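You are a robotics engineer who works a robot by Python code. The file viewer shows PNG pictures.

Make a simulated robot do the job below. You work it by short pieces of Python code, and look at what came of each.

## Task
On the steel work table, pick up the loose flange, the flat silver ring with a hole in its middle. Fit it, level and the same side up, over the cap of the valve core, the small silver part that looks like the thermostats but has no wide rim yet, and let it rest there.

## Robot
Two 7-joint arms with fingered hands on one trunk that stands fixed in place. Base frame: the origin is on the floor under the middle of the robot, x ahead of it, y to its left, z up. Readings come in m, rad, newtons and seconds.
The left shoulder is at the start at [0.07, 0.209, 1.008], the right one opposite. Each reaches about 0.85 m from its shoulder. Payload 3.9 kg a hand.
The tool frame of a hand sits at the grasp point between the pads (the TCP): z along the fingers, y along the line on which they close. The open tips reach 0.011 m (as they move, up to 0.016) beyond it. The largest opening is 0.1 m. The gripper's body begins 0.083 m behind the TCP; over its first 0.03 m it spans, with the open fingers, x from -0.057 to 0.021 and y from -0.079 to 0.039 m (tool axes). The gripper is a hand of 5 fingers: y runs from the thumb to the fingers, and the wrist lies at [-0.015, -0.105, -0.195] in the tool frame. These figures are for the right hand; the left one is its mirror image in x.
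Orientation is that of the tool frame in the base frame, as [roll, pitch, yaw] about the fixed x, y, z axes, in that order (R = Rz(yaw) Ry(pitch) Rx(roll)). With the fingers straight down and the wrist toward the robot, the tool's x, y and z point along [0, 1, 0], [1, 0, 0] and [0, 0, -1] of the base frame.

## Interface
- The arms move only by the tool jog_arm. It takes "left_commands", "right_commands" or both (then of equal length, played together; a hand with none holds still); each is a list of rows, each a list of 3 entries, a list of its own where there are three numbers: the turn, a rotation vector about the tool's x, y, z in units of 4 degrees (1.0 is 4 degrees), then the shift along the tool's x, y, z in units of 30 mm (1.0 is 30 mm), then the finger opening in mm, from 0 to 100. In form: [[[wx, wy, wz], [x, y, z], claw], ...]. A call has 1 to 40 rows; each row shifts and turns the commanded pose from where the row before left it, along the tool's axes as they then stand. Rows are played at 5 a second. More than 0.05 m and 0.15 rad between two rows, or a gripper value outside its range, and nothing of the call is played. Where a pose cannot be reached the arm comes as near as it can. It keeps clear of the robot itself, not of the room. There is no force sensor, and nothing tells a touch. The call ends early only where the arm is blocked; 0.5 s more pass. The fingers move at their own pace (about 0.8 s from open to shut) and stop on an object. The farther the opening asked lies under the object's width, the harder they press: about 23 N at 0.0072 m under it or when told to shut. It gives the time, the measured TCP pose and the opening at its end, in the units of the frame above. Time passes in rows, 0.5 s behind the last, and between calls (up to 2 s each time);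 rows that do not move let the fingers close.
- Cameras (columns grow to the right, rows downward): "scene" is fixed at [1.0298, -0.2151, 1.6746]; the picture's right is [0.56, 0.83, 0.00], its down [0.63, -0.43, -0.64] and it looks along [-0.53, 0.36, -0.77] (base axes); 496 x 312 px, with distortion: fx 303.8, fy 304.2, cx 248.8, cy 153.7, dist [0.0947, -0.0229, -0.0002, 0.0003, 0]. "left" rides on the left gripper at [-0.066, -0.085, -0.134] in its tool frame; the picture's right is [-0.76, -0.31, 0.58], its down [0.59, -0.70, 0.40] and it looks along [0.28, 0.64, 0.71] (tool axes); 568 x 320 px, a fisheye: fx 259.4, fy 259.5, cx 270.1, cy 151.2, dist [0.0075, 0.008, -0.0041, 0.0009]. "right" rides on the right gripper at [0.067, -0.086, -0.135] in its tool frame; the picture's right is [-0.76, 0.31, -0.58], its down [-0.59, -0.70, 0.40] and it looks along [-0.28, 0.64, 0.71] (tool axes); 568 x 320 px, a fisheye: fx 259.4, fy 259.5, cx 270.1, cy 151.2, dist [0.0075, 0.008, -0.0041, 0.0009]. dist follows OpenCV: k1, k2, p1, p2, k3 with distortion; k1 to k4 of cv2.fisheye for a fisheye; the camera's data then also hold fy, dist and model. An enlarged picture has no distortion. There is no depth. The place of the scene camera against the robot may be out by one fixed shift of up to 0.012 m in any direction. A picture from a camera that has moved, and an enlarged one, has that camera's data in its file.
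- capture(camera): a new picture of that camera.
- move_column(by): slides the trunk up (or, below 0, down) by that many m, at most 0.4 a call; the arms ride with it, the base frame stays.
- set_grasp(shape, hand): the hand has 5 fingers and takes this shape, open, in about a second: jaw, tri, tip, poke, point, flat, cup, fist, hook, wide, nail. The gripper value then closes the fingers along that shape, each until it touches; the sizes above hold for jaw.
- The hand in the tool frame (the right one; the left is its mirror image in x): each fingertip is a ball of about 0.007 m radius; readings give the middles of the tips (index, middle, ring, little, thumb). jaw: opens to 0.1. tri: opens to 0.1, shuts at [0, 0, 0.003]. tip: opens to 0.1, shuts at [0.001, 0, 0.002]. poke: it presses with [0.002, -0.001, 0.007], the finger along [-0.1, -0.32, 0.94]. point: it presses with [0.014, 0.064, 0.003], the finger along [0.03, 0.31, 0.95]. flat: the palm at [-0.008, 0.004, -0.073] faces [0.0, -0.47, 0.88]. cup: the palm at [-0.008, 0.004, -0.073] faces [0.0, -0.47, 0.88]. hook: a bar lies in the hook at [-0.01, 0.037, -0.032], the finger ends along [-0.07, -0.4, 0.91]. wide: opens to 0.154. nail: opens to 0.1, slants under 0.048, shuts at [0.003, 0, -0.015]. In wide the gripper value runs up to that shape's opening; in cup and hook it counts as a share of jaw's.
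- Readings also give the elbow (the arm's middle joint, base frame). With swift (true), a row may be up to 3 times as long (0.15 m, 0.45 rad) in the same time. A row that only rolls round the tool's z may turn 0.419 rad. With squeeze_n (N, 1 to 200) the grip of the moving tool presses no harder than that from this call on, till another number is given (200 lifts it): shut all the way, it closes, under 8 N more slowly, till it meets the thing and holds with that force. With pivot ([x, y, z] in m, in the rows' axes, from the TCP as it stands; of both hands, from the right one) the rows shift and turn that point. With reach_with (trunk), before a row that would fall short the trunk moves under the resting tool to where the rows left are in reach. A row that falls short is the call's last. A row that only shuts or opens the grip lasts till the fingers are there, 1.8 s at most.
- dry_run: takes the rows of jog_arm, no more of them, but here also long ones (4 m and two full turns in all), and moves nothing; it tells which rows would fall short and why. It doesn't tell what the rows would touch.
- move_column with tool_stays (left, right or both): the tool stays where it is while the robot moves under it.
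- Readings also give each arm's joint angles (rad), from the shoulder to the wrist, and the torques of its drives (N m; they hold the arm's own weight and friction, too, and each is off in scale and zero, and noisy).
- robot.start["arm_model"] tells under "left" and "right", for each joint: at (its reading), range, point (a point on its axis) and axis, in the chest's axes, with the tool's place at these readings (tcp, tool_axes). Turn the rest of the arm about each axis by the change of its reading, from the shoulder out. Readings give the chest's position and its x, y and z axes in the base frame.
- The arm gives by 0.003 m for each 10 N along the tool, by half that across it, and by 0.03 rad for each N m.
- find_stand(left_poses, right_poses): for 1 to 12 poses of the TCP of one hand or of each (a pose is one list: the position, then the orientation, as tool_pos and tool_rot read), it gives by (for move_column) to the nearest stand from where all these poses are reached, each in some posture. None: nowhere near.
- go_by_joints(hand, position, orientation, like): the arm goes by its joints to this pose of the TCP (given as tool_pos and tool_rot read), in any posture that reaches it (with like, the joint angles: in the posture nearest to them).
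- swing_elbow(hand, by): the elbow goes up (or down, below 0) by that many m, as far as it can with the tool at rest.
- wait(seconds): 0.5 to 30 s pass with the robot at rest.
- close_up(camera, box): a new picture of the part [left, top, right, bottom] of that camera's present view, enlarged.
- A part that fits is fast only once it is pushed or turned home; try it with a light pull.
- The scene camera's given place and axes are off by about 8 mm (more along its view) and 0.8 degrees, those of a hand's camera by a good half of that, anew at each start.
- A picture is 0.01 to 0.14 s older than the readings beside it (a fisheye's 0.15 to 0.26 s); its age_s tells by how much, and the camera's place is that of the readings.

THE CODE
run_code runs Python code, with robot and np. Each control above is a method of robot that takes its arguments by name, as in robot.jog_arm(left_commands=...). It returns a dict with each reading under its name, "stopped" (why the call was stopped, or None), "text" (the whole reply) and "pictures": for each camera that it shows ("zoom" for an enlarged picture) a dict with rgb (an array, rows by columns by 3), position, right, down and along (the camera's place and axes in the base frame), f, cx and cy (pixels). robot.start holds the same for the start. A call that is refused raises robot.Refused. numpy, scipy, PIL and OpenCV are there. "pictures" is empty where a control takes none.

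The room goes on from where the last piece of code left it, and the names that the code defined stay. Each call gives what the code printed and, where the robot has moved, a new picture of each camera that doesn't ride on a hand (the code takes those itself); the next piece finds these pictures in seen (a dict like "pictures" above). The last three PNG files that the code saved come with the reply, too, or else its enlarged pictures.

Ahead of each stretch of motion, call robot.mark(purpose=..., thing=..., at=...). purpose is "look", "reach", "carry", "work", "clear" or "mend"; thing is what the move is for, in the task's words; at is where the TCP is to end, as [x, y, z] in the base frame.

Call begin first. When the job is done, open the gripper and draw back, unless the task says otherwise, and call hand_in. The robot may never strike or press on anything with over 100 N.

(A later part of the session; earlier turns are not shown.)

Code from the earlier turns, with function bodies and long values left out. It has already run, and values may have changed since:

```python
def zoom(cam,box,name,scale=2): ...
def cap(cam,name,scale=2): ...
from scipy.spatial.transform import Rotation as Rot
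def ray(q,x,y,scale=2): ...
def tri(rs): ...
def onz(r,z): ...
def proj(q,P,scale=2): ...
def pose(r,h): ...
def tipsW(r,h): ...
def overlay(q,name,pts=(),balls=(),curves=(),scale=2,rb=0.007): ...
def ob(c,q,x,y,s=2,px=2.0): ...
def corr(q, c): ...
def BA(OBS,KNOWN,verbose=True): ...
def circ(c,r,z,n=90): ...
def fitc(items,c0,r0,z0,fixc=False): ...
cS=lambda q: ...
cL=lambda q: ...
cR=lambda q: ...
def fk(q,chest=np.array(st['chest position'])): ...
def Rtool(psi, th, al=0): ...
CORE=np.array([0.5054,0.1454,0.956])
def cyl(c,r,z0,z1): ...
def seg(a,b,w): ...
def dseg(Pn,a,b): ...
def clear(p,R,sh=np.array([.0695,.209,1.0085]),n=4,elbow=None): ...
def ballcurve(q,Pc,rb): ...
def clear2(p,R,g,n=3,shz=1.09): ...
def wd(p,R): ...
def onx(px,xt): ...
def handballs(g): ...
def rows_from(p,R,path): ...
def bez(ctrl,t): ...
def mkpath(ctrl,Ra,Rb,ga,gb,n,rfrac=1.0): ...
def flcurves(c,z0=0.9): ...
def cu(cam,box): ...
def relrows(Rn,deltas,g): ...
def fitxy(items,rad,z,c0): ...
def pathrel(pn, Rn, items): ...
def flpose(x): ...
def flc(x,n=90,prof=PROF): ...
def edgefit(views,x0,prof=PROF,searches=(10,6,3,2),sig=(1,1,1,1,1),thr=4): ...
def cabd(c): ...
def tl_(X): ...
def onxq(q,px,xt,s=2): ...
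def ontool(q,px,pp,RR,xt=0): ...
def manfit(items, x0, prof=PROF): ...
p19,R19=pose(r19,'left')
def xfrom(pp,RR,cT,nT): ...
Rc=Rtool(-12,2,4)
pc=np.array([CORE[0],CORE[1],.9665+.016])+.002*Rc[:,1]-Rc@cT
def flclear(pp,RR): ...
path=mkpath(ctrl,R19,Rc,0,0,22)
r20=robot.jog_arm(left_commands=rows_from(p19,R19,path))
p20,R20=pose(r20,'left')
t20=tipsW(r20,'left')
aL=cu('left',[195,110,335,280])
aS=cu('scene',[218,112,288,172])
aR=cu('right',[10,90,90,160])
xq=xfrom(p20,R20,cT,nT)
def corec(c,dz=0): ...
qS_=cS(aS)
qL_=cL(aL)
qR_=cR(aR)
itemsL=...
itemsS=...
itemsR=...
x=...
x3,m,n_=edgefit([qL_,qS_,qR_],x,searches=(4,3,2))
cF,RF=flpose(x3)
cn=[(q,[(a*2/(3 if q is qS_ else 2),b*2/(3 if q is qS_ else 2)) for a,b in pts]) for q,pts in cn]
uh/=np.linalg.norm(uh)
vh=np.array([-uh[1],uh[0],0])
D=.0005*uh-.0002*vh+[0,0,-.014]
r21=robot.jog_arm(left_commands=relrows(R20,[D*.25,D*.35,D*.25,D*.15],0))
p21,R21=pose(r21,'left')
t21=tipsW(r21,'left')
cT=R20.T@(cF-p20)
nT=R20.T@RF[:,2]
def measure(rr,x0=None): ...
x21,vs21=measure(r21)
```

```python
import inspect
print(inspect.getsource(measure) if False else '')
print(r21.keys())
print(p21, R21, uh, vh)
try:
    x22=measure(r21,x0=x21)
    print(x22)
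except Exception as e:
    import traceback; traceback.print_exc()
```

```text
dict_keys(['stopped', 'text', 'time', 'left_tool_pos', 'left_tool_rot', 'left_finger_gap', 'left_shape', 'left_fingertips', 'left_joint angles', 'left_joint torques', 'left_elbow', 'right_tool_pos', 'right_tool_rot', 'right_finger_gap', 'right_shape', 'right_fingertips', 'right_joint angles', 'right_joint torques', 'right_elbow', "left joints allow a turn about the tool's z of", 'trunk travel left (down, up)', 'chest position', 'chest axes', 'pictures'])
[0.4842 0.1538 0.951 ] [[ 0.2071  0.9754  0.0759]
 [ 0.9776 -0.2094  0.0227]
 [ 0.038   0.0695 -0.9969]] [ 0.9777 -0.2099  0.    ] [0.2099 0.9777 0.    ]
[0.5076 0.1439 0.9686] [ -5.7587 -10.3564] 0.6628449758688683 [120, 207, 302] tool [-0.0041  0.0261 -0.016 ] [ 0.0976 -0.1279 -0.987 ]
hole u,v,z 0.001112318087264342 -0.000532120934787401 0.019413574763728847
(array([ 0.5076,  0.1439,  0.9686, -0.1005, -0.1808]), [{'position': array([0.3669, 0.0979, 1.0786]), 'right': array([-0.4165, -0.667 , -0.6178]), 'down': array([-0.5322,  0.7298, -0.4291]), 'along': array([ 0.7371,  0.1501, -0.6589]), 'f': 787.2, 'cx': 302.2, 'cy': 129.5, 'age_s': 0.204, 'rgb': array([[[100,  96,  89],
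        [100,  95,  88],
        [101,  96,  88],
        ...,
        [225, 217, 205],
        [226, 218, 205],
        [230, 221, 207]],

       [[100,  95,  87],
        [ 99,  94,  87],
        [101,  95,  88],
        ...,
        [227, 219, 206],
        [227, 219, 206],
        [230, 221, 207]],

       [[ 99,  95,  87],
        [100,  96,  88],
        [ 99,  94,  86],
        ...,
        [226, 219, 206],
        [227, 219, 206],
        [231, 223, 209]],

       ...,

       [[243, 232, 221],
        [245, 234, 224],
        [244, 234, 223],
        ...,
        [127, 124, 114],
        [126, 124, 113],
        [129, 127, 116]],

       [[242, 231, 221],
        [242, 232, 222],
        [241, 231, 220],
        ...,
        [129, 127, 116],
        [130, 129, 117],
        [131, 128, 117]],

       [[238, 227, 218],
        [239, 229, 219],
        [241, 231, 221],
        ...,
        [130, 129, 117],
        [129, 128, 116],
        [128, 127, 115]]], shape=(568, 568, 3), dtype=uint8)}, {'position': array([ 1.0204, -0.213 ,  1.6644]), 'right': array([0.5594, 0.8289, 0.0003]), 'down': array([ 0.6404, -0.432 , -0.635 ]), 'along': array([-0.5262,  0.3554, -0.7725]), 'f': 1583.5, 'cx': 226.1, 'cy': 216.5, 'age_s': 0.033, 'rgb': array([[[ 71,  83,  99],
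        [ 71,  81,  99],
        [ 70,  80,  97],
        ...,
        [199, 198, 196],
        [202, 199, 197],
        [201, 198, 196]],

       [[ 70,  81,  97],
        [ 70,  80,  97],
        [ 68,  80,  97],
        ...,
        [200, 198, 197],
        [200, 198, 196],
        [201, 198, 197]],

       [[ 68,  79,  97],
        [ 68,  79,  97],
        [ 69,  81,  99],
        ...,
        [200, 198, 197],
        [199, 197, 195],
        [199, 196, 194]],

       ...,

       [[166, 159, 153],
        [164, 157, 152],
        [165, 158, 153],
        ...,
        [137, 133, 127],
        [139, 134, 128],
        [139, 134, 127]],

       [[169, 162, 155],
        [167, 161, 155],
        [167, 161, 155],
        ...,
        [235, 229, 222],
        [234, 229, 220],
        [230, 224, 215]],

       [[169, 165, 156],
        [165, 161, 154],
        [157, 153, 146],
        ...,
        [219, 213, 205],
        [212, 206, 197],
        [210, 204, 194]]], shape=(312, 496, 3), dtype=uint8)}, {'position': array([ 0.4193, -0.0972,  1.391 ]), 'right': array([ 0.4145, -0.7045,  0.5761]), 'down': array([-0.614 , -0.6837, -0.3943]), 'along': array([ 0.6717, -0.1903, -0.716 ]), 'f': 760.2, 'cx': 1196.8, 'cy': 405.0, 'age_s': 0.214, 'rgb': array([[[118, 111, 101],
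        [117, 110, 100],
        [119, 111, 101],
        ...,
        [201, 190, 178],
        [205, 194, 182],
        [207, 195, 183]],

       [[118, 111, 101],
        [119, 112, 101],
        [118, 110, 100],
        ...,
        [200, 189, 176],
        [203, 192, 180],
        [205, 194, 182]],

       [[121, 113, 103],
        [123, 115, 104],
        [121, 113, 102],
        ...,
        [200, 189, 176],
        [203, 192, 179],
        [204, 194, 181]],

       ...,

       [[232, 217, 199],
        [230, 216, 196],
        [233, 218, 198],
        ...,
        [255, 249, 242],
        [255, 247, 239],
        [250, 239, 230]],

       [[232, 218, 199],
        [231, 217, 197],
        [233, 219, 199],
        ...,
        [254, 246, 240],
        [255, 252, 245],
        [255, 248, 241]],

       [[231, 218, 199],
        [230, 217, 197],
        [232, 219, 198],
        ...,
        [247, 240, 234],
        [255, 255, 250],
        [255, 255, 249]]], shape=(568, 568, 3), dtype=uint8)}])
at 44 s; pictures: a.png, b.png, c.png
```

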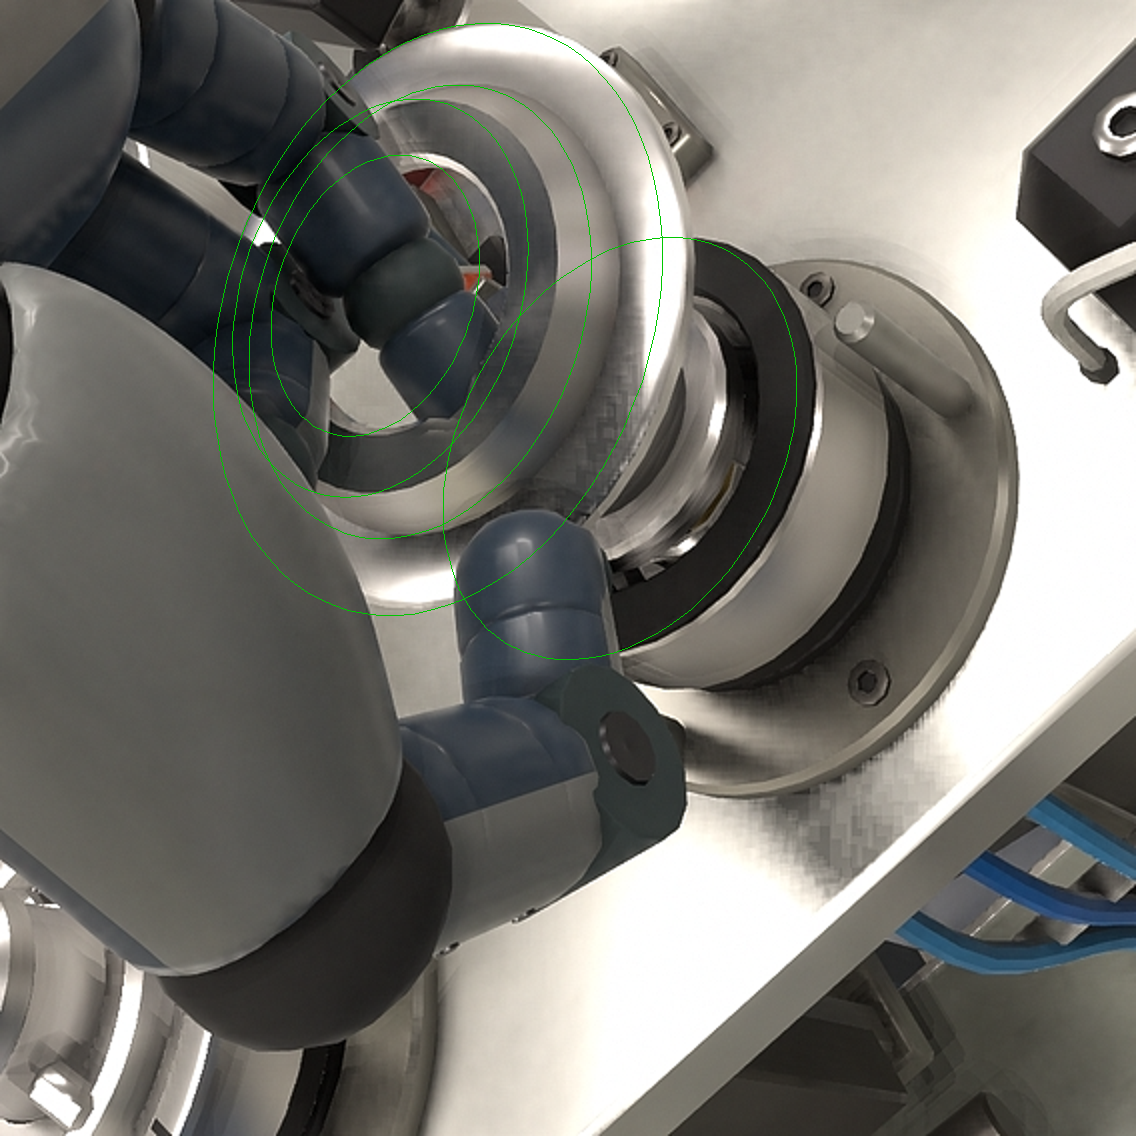

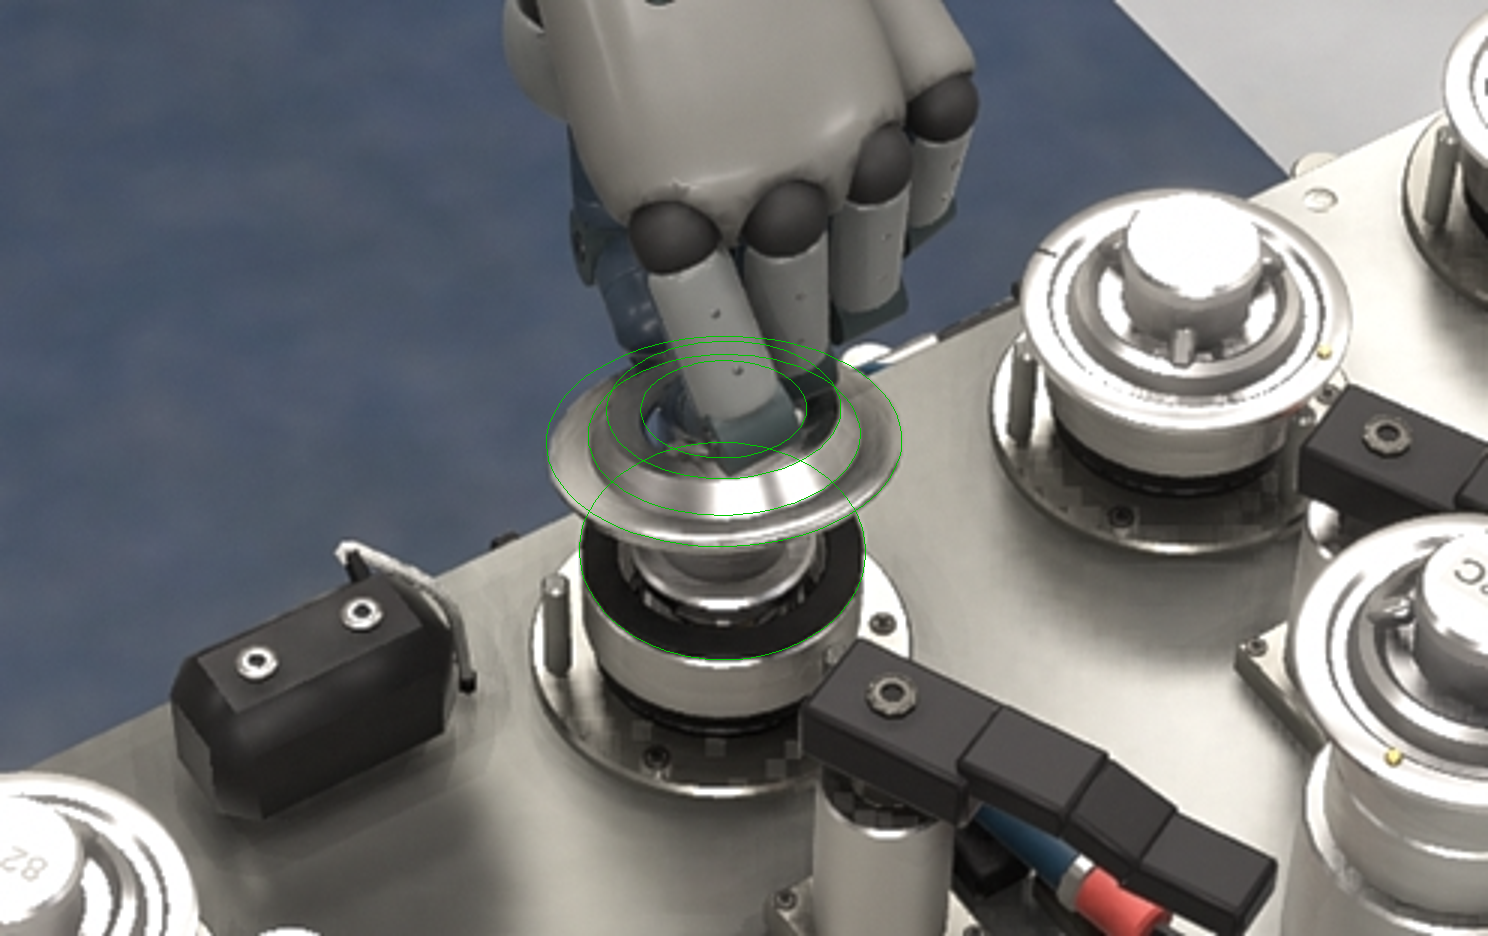

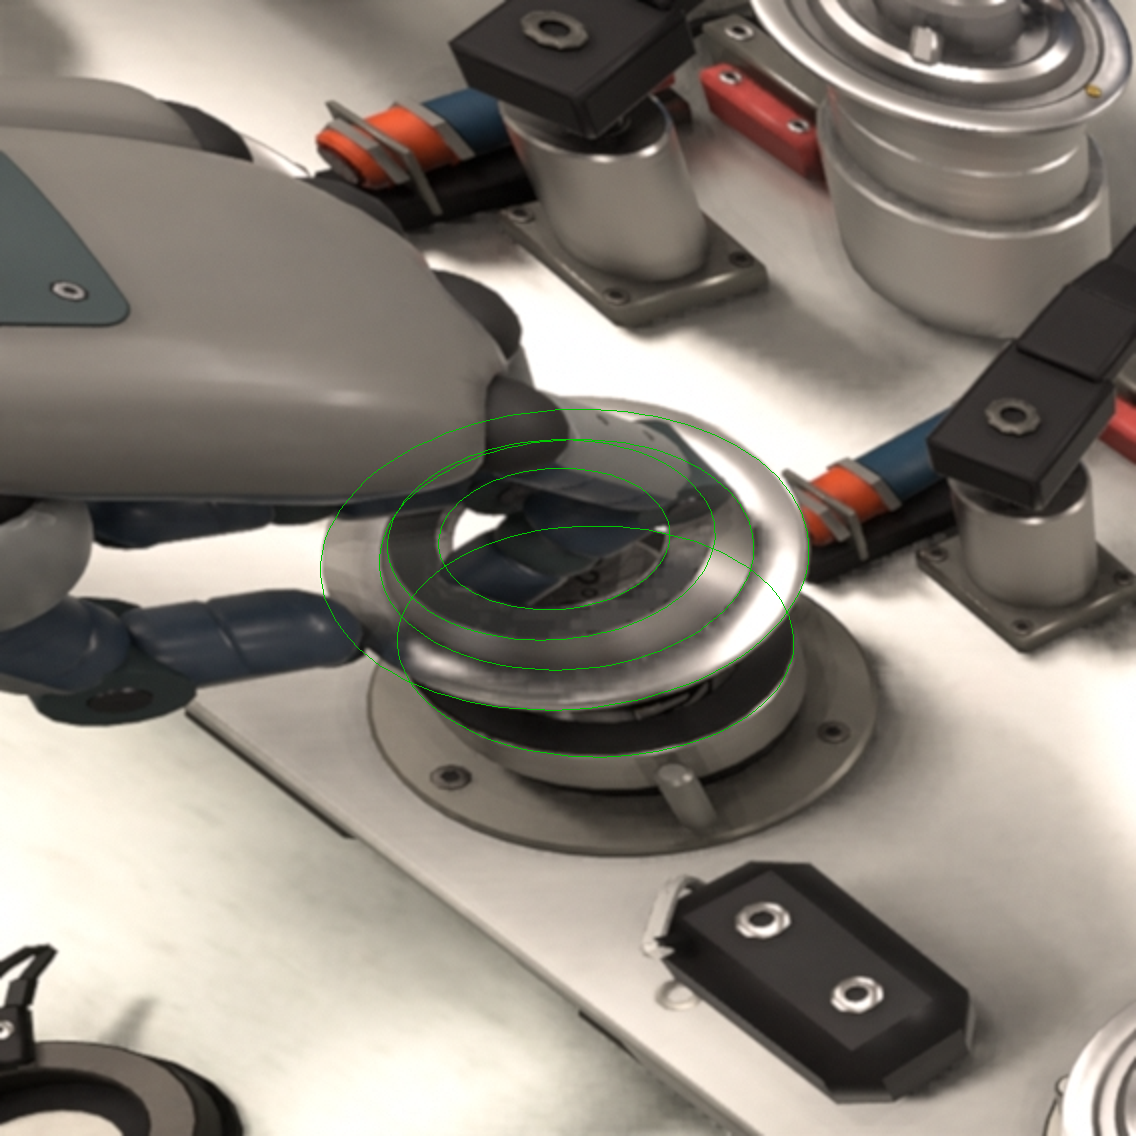

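```python
xx,views=x22
import dis
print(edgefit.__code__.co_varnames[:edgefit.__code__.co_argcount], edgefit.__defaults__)
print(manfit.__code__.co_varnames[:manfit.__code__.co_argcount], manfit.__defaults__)
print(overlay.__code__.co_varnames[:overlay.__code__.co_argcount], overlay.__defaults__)
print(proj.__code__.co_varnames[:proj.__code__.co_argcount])
c=corec(CORE); print(type(c),len(c),[ (np.round(k.mean(0),4), round(np.linalg.norm(k[0]-k.mean(0)),4)) for k in c])
c=flc(xx); print(type(c),len(c),[ (np.round(k.mean(0),4), round(np.linalg.norm(k[0]-k.mean(0)),4)) for k in c])
print(r21['text'])
```

```text
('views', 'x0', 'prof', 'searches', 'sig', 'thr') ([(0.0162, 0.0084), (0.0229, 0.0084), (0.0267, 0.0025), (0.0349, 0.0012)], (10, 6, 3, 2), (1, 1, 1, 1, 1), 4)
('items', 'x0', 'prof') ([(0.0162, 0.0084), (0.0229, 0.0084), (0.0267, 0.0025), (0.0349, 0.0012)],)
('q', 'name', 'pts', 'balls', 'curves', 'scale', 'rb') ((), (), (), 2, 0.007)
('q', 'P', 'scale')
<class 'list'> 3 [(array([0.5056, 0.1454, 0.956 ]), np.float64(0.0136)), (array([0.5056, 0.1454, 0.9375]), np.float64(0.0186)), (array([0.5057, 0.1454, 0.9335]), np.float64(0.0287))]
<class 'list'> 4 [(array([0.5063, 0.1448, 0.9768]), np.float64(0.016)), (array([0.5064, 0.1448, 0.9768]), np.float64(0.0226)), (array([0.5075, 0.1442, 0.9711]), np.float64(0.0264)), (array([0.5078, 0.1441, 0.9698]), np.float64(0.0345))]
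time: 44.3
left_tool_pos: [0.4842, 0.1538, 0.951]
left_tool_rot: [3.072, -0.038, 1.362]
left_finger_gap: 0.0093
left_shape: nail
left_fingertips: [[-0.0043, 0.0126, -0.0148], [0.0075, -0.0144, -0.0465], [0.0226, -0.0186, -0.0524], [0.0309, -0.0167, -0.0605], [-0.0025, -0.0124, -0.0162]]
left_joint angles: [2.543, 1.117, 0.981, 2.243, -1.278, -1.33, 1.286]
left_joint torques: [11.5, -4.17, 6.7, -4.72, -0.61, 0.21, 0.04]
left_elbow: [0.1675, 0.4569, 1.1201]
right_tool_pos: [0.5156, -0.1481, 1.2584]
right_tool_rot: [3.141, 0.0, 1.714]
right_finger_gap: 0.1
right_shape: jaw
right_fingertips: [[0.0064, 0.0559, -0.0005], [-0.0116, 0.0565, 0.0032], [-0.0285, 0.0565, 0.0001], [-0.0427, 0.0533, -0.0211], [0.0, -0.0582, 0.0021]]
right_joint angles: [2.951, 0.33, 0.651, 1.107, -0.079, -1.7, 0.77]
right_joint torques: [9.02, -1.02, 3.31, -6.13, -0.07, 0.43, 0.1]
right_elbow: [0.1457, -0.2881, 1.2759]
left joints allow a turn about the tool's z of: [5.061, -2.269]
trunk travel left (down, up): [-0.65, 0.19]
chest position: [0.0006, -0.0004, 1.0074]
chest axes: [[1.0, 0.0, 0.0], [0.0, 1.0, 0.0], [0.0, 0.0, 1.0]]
at 44 s; pictures: none, as the robot has not moved
```

```python
from scipy.optimize import least_squares
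from scipy.spatial.transform import Rotation as Rot
def rotcam(q,w):
    q2=dict(q); Rm=Rot.from_rotvec(w).as_matrix()
    for k in ('right','down','along'): q2[k]=Rm@np.array(q[k])
    return q2
qL,qS,qR=views
npts=np.array([(700,240),(770,274),(803,330),(812,400),(798,480),(757,555),(700,612),(630,648)],float)
th=np.linspace(0,2*np.pi,1440)
nest=np.c_[CORE[0]+0.029*np.cos(th),CORE[1]+0.029*np.sin(th),0*th+0.9335]
def res(w):
    q2=rotcam(qL,w[0]*np.array(qL['right'])+w[1]*np.array(qL['down']))
    P=np.array(proj(q2,nest,2))
    return [np.min(np.linalg.norm(P-p,axis=1)) for p in npts]
s=least_squares(res,[0.001,-0.008],diff_step=None,x_scale=0.01); print(s.x,s.fun)
qL2=rotcam(qL,s.x[0]*np.array(qL['right'])+s.x[1]*np.array(qL['down']))
out=edgefit([qL2,qS,qR],xx,searches=(10,6,3,2))
print(type(out))
x23=out if isinstance(out,np.ndarray) else out[0]
print(x23)
overlay(qL2,'a.png',curves=flc(x23)+corec(CORE),scale=2)
overlay(qS,'b.png',curves=flc(x23)+corec(CORE),scale=3)
overlay(qR,'c.png',curves=flc(x23)+corec(CORE),scale=2)
h=flc(x23)[0][:-1].mean(0); d=h-np.array([CORE[0],CORE[1],0.956]); print(d@uh,d@vh,d[2])
```

```text
[-0.0001 -0.0093] [2.2886 2.063  0.8835 0.6195 3.0899 1.3831 1.661  4.1695]
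<class 'tuple'>
[ 0.5085  0.1437  0.9678 -0.0754 -0.237 ]
0.0012856884513628463 -0.0008280246797676054 0.019950027011044535
at 44 s; pictures: a.png, b.png, c.png
```

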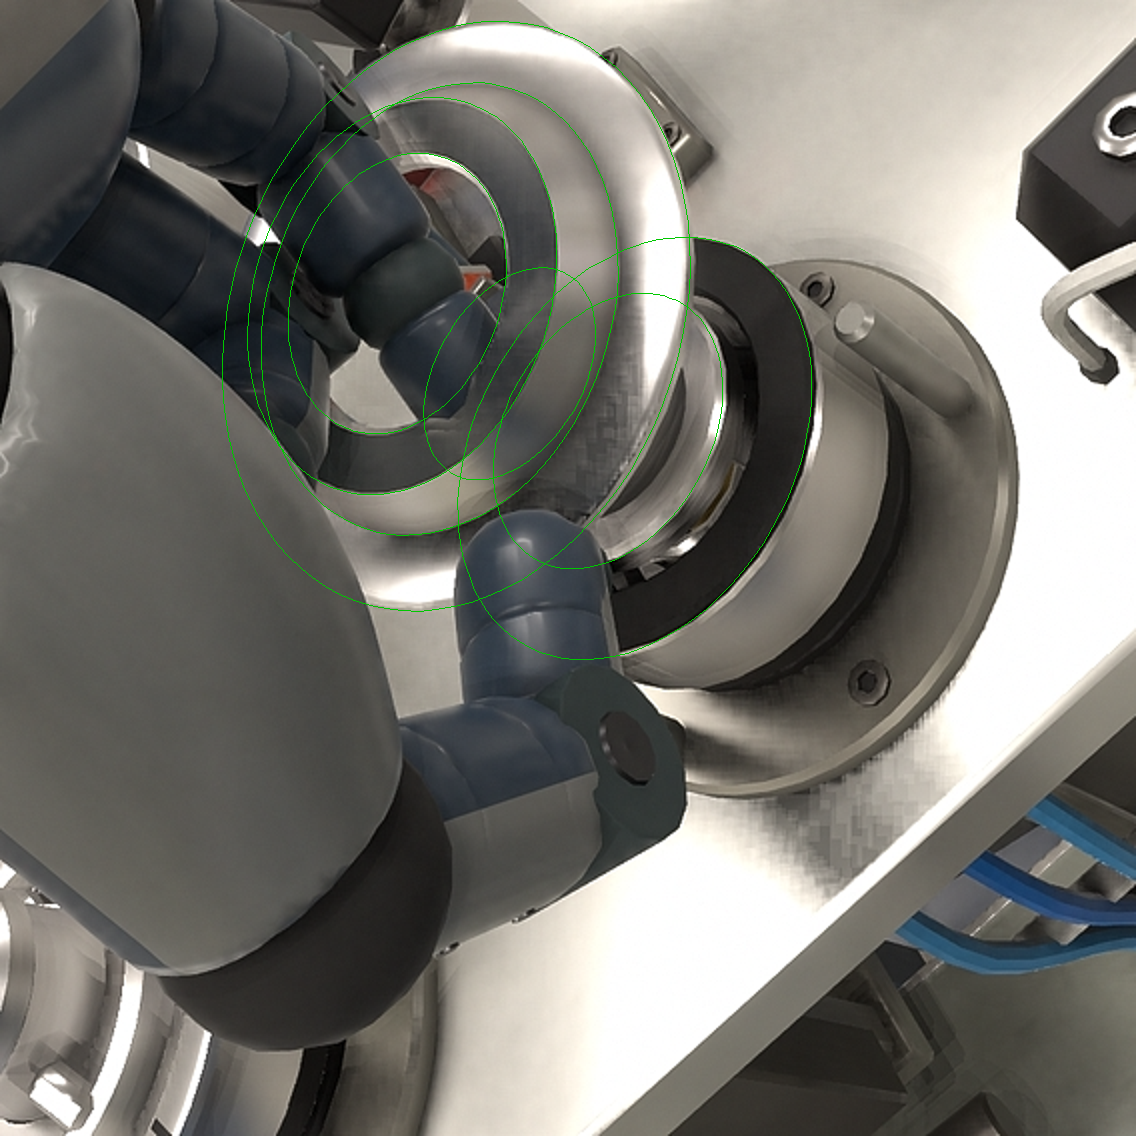

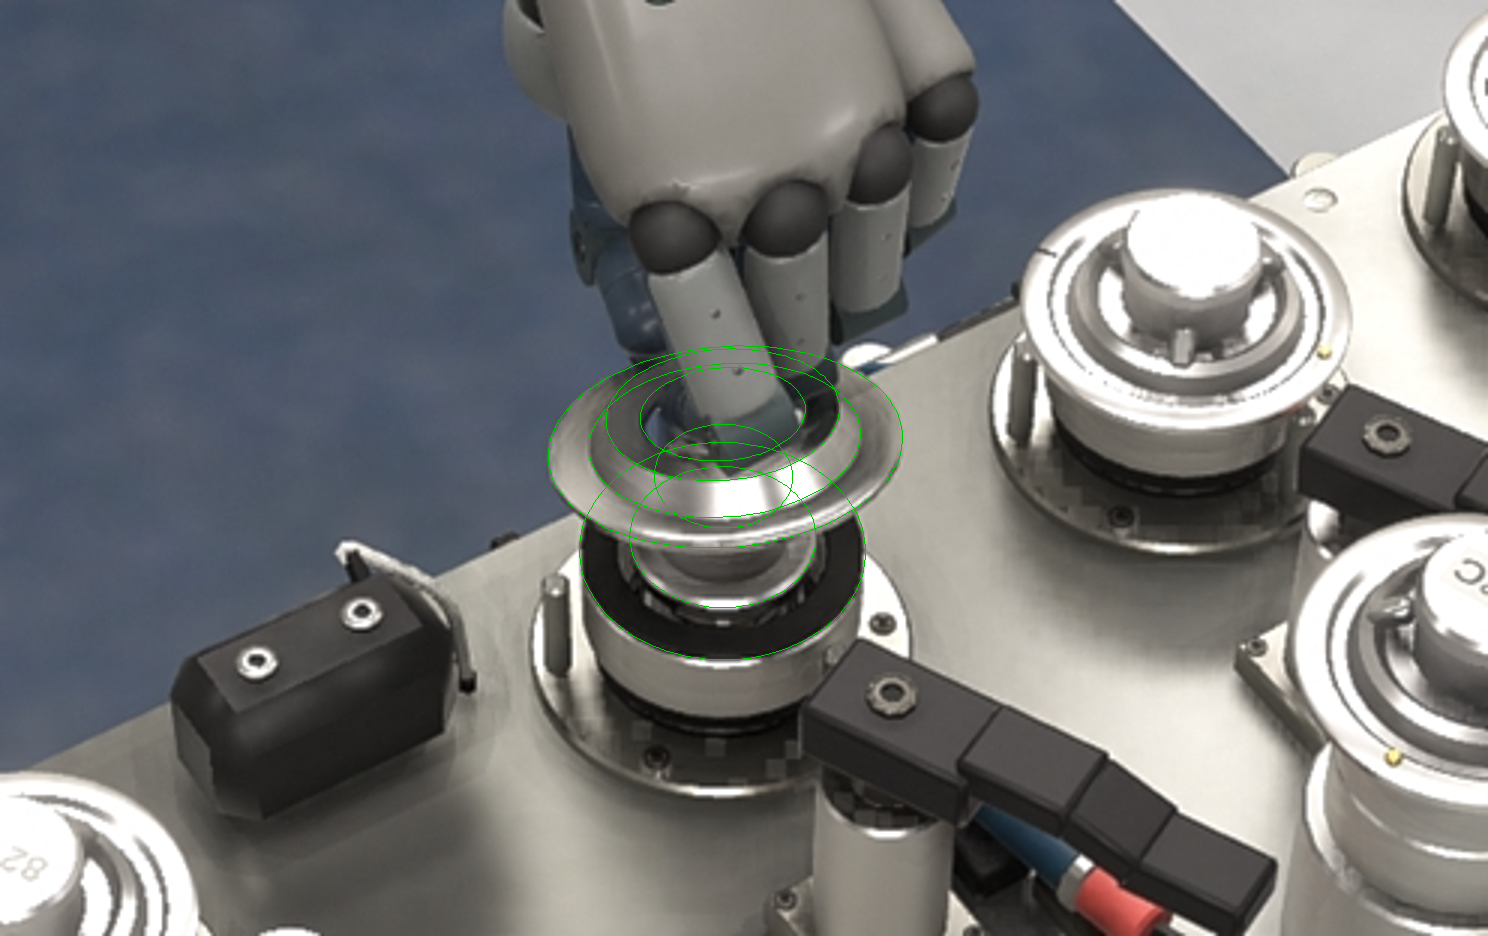

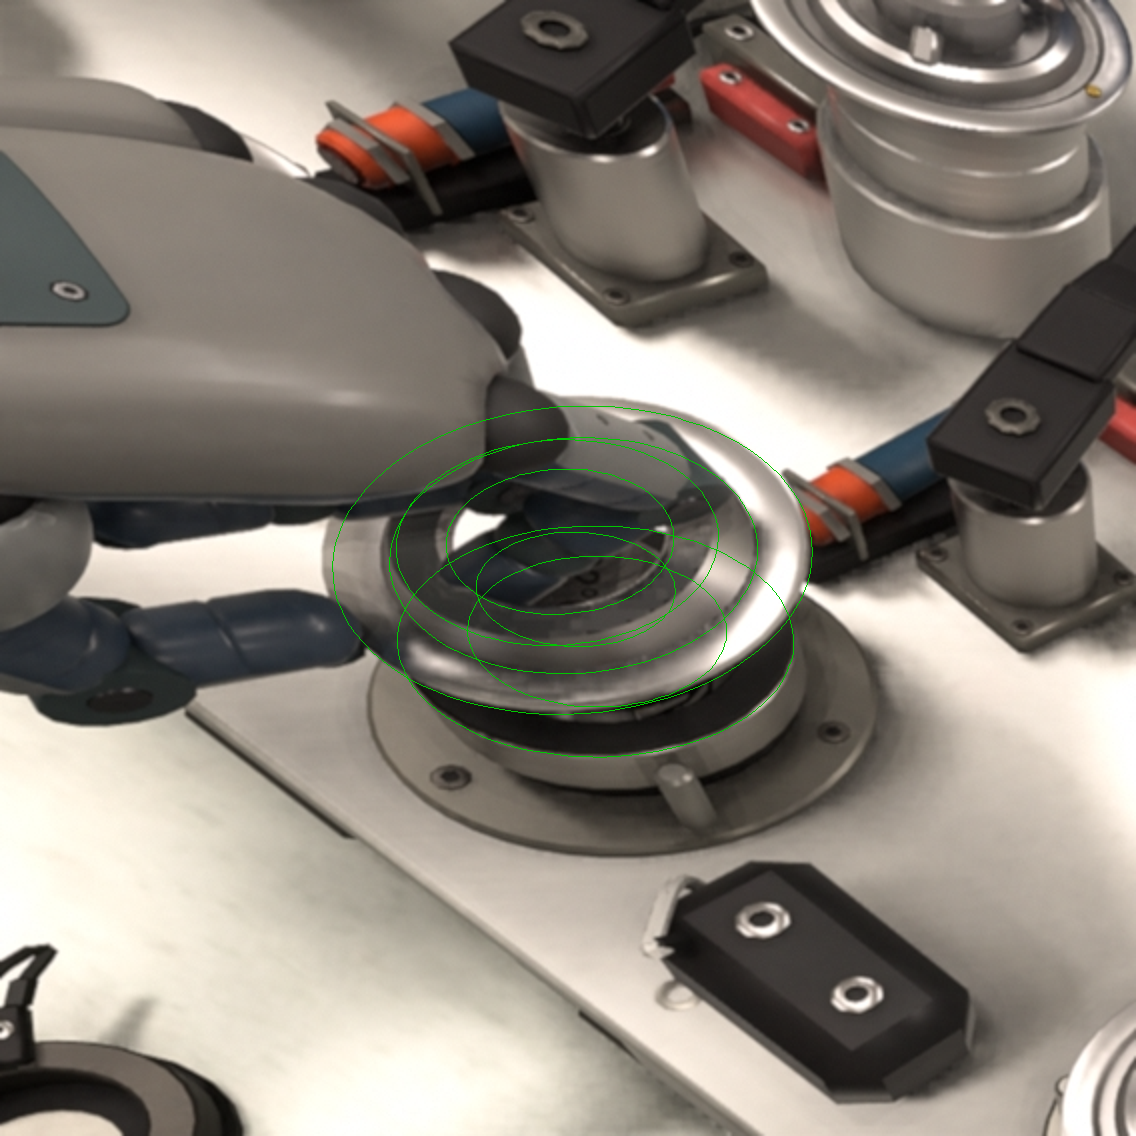

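```python
robot.mark(purpose='carry',thing='flange',at=[0.4842,0.1538,0.951])
r24=robot.jog_arm(left_commands=[[[0,0,0],[0,0,0],12.5],[[0,0,0],[0,0,0],12.5]],squeeze_n=5)
print(r24['text'][:420])
print(np.round(tipsW(r24,'left'),4))
o24=measure(r24,x0=x23)
```

```text
time: 45.0
left_tool_pos: [0.4841, 0.1537, 0.9512]
left_tool_rot: [3.072, -0.038, 1.364]
left_finger_gap: 0.0124
left_shape: nail
left_fingertips: [[-0.004, 0.0131, -0.0144], [0.0075, -0.0144, -0.0465], [0.0226, -0.0186, -0.0524], [0.0324, -0.0175, -0.0608], [-0.0034, -0.0147, -0.016]]
left_joint angles: [2.543, 1.117, 0.981, 2.243, -1.278, -1.33, 1.286]
left_joint torques: [11.98, -4.57, 6.48, -4.89, -0.54, 0.14, 0.
[[0.495  0.1467 0.9663]
 [0.4681 0.163  0.9968]
 [0.4666 0.1785 1.003 ]
 [0.4691 0.1876 1.0118]
 [0.4678 0.1531 0.966 ]]
[0.5088 0.1431 0.9668] [ -3.6699 -12.1966] 0.6660967087849022 [252, 235, 198] tool [-0.0047  0.0274 -0.0139] [ 0.0559 -0.1514 -0.9869]
hole u,v,z 0.002278145387058526 -0.0013995624163383946 0.017642386558470613
at 45 s; pictures: scene, a.png, b.png, c.png
```

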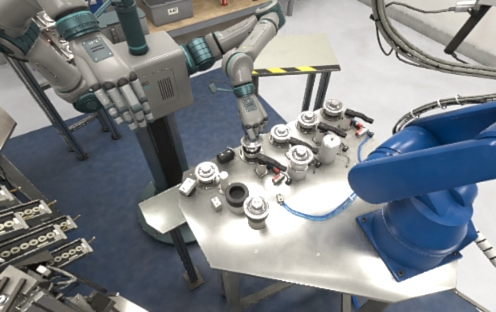

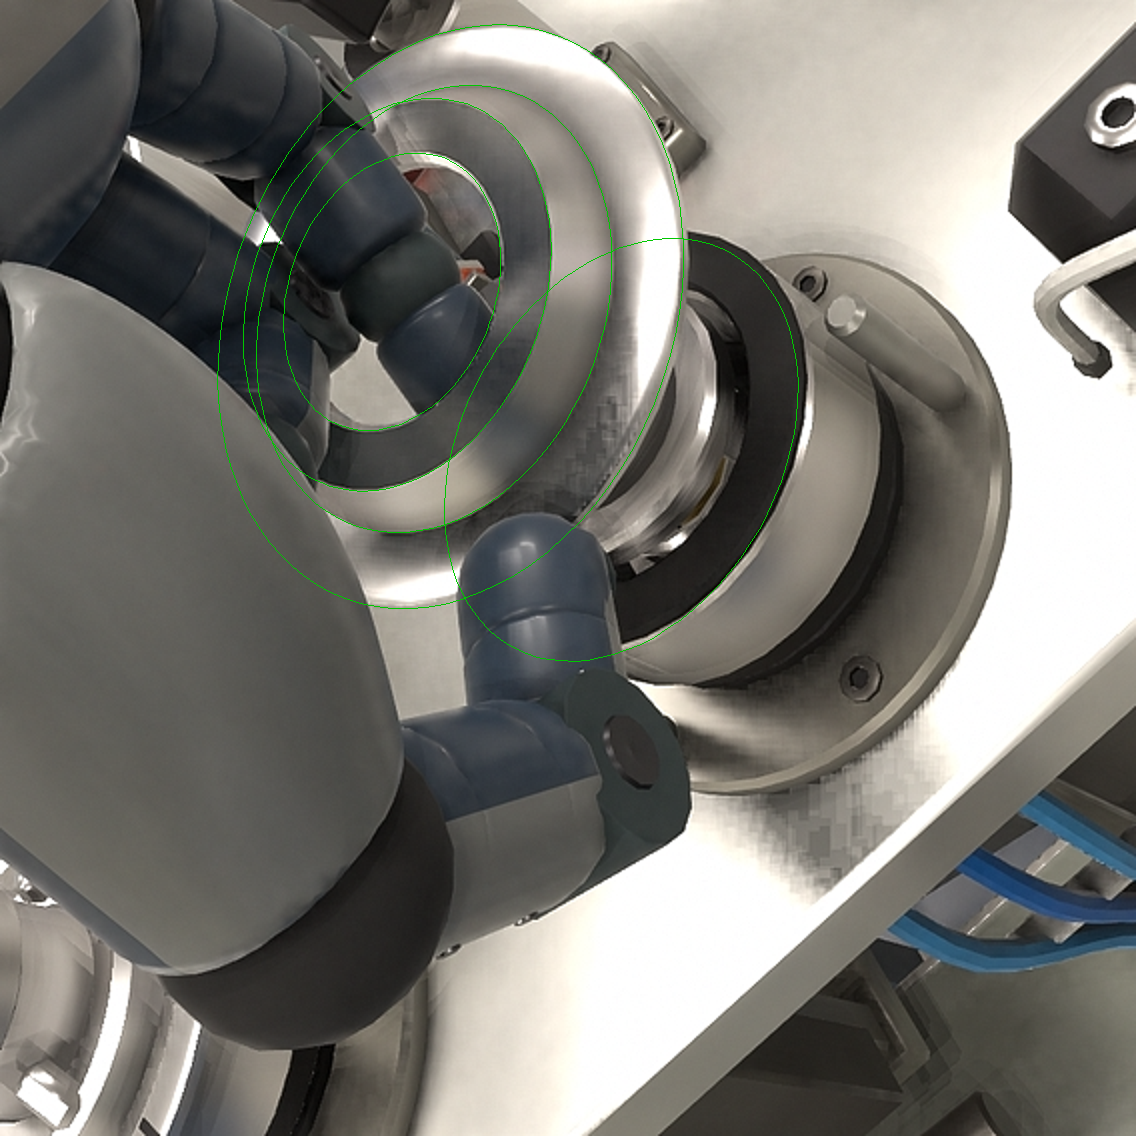

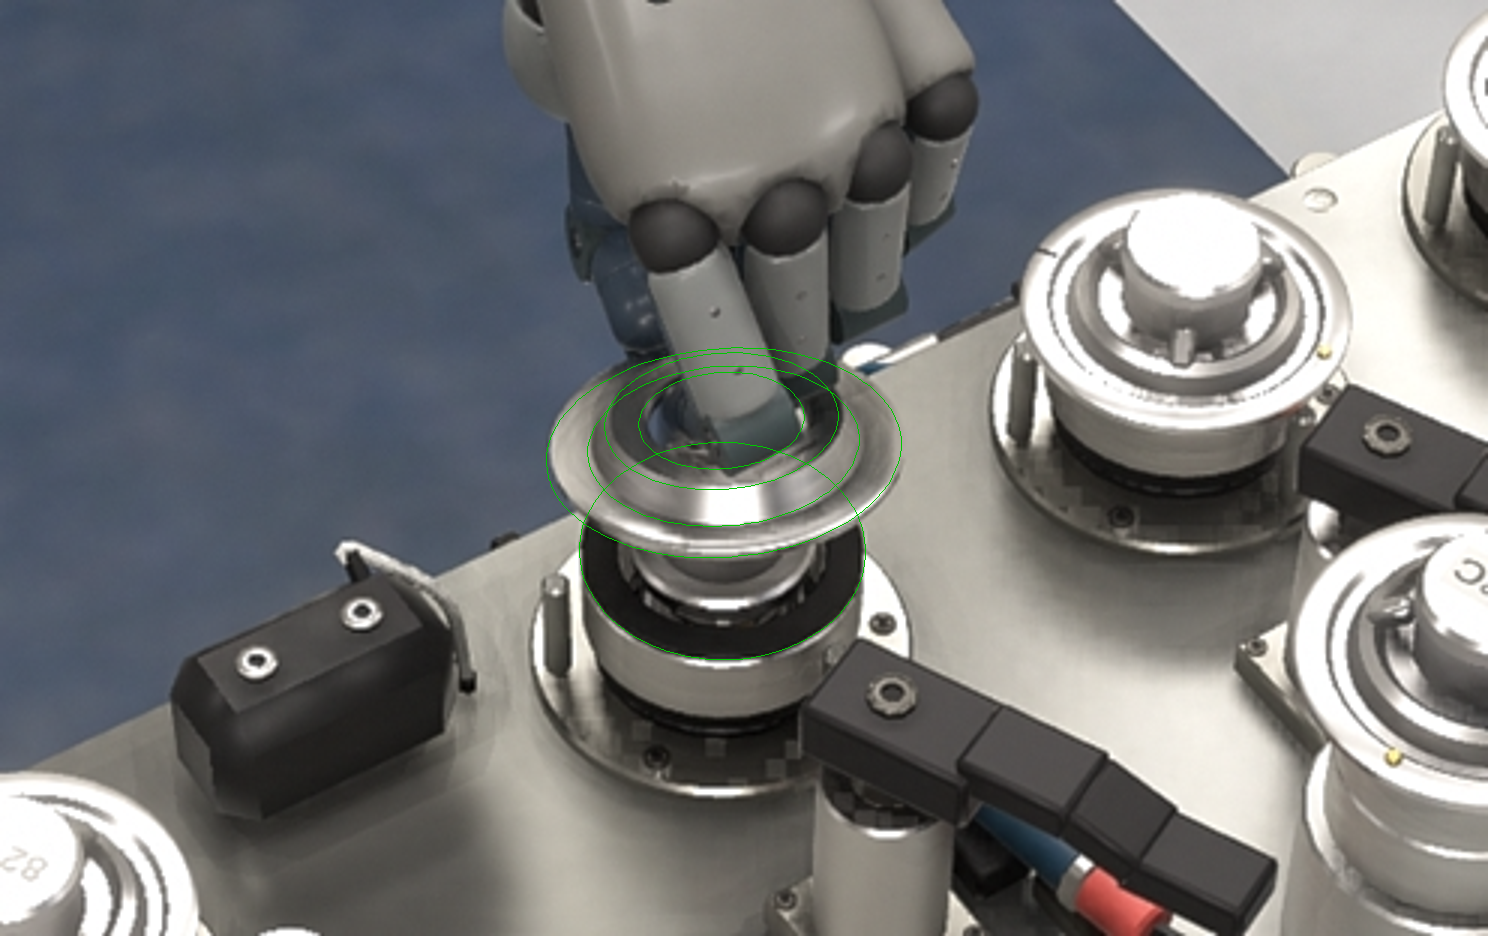

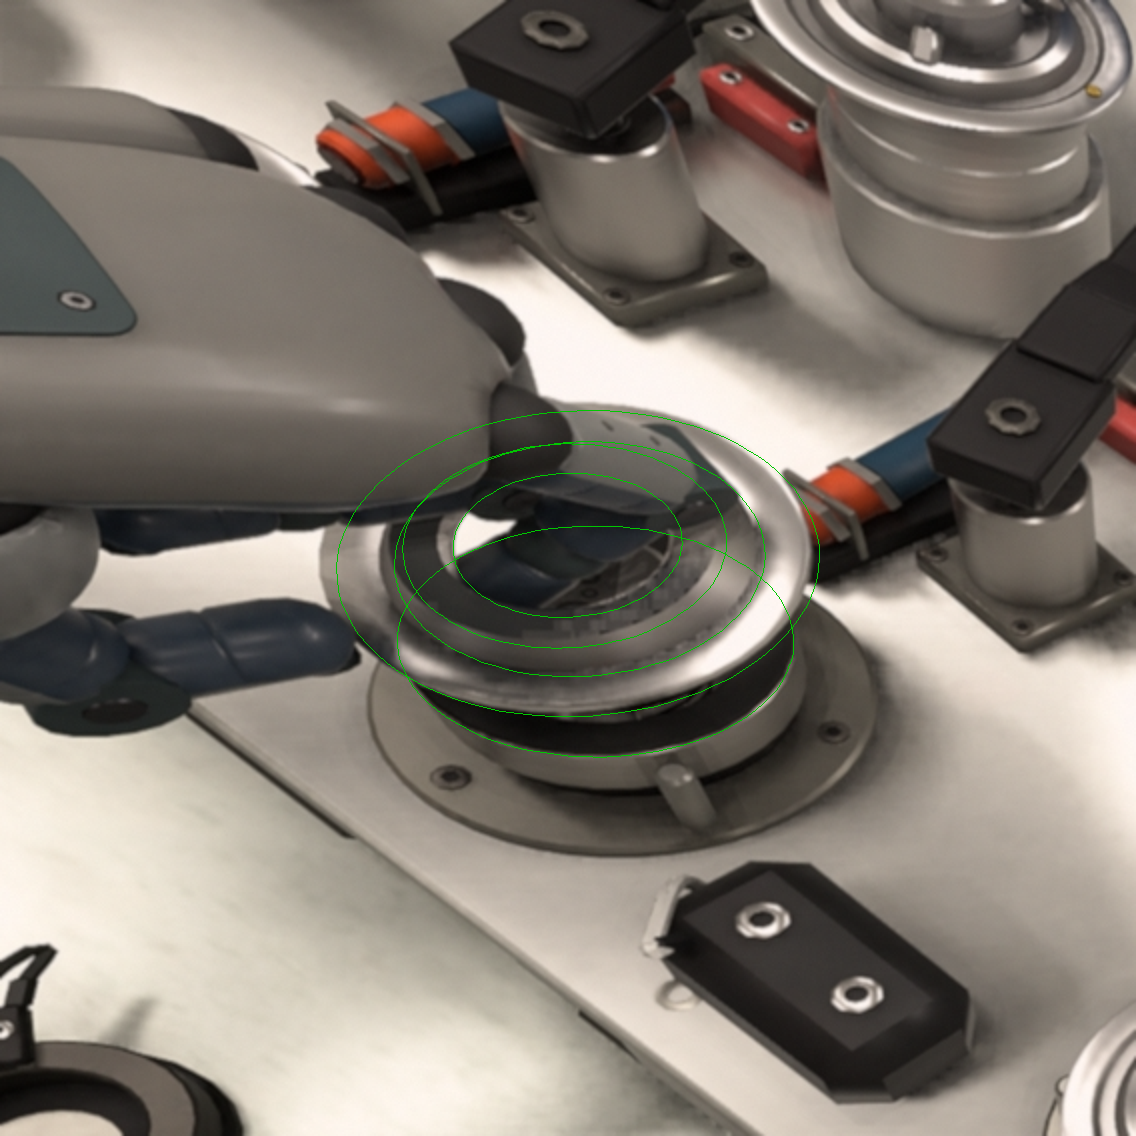

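```python
def measure2(x0):
    qL=cL(cu('left',[195,110,335,280])); qS=cS(cu('scene',[218,112,288,172])); qR=cR(cu('right',[10,90,90,160]))
    return qL,qS,qR
qL,qS,qR=measure2(None)
for v,nm in ((qL,'L'),(qS,'S'),(qR,'R')): print(nm,v['position'],v['age_s'])
outs=edgefit([qS,qR],o24[0],searches=(10,6,3,2)); x25=outs[0]; print(x25,np.degrees(x25[3:]))
h=flc(x25)[0][:-1].mean(0); d=h-np.array([CORE[0],CORE[1],0.956]); print(d@uh,d@vh,d[2])
overlay(qL,'a.png',curves=[],scale=2)
overlay(qS,'b.png',curves=flc(x25)+corec(CORE)[2:],scale=3)
overlay(qR,'c.png',curves=flc(x25)+corec(CORE)[2:],scale=2)
```

```text
L [0.3669 0.0979 1.0789] 0.231
S [ 1.0204 -0.213   1.6644] 0.027
R [ 0.4193 -0.0972  1.391 ] 0.208
[ 0.5081  0.1443  0.9674 -0.1064 -0.173 ] [-6.0989 -9.9119]
0.0012327145353823949 7.553090704744375e-06 0.019660521727552616
at 45 s; pictures: a.png, b.png, c.png
```

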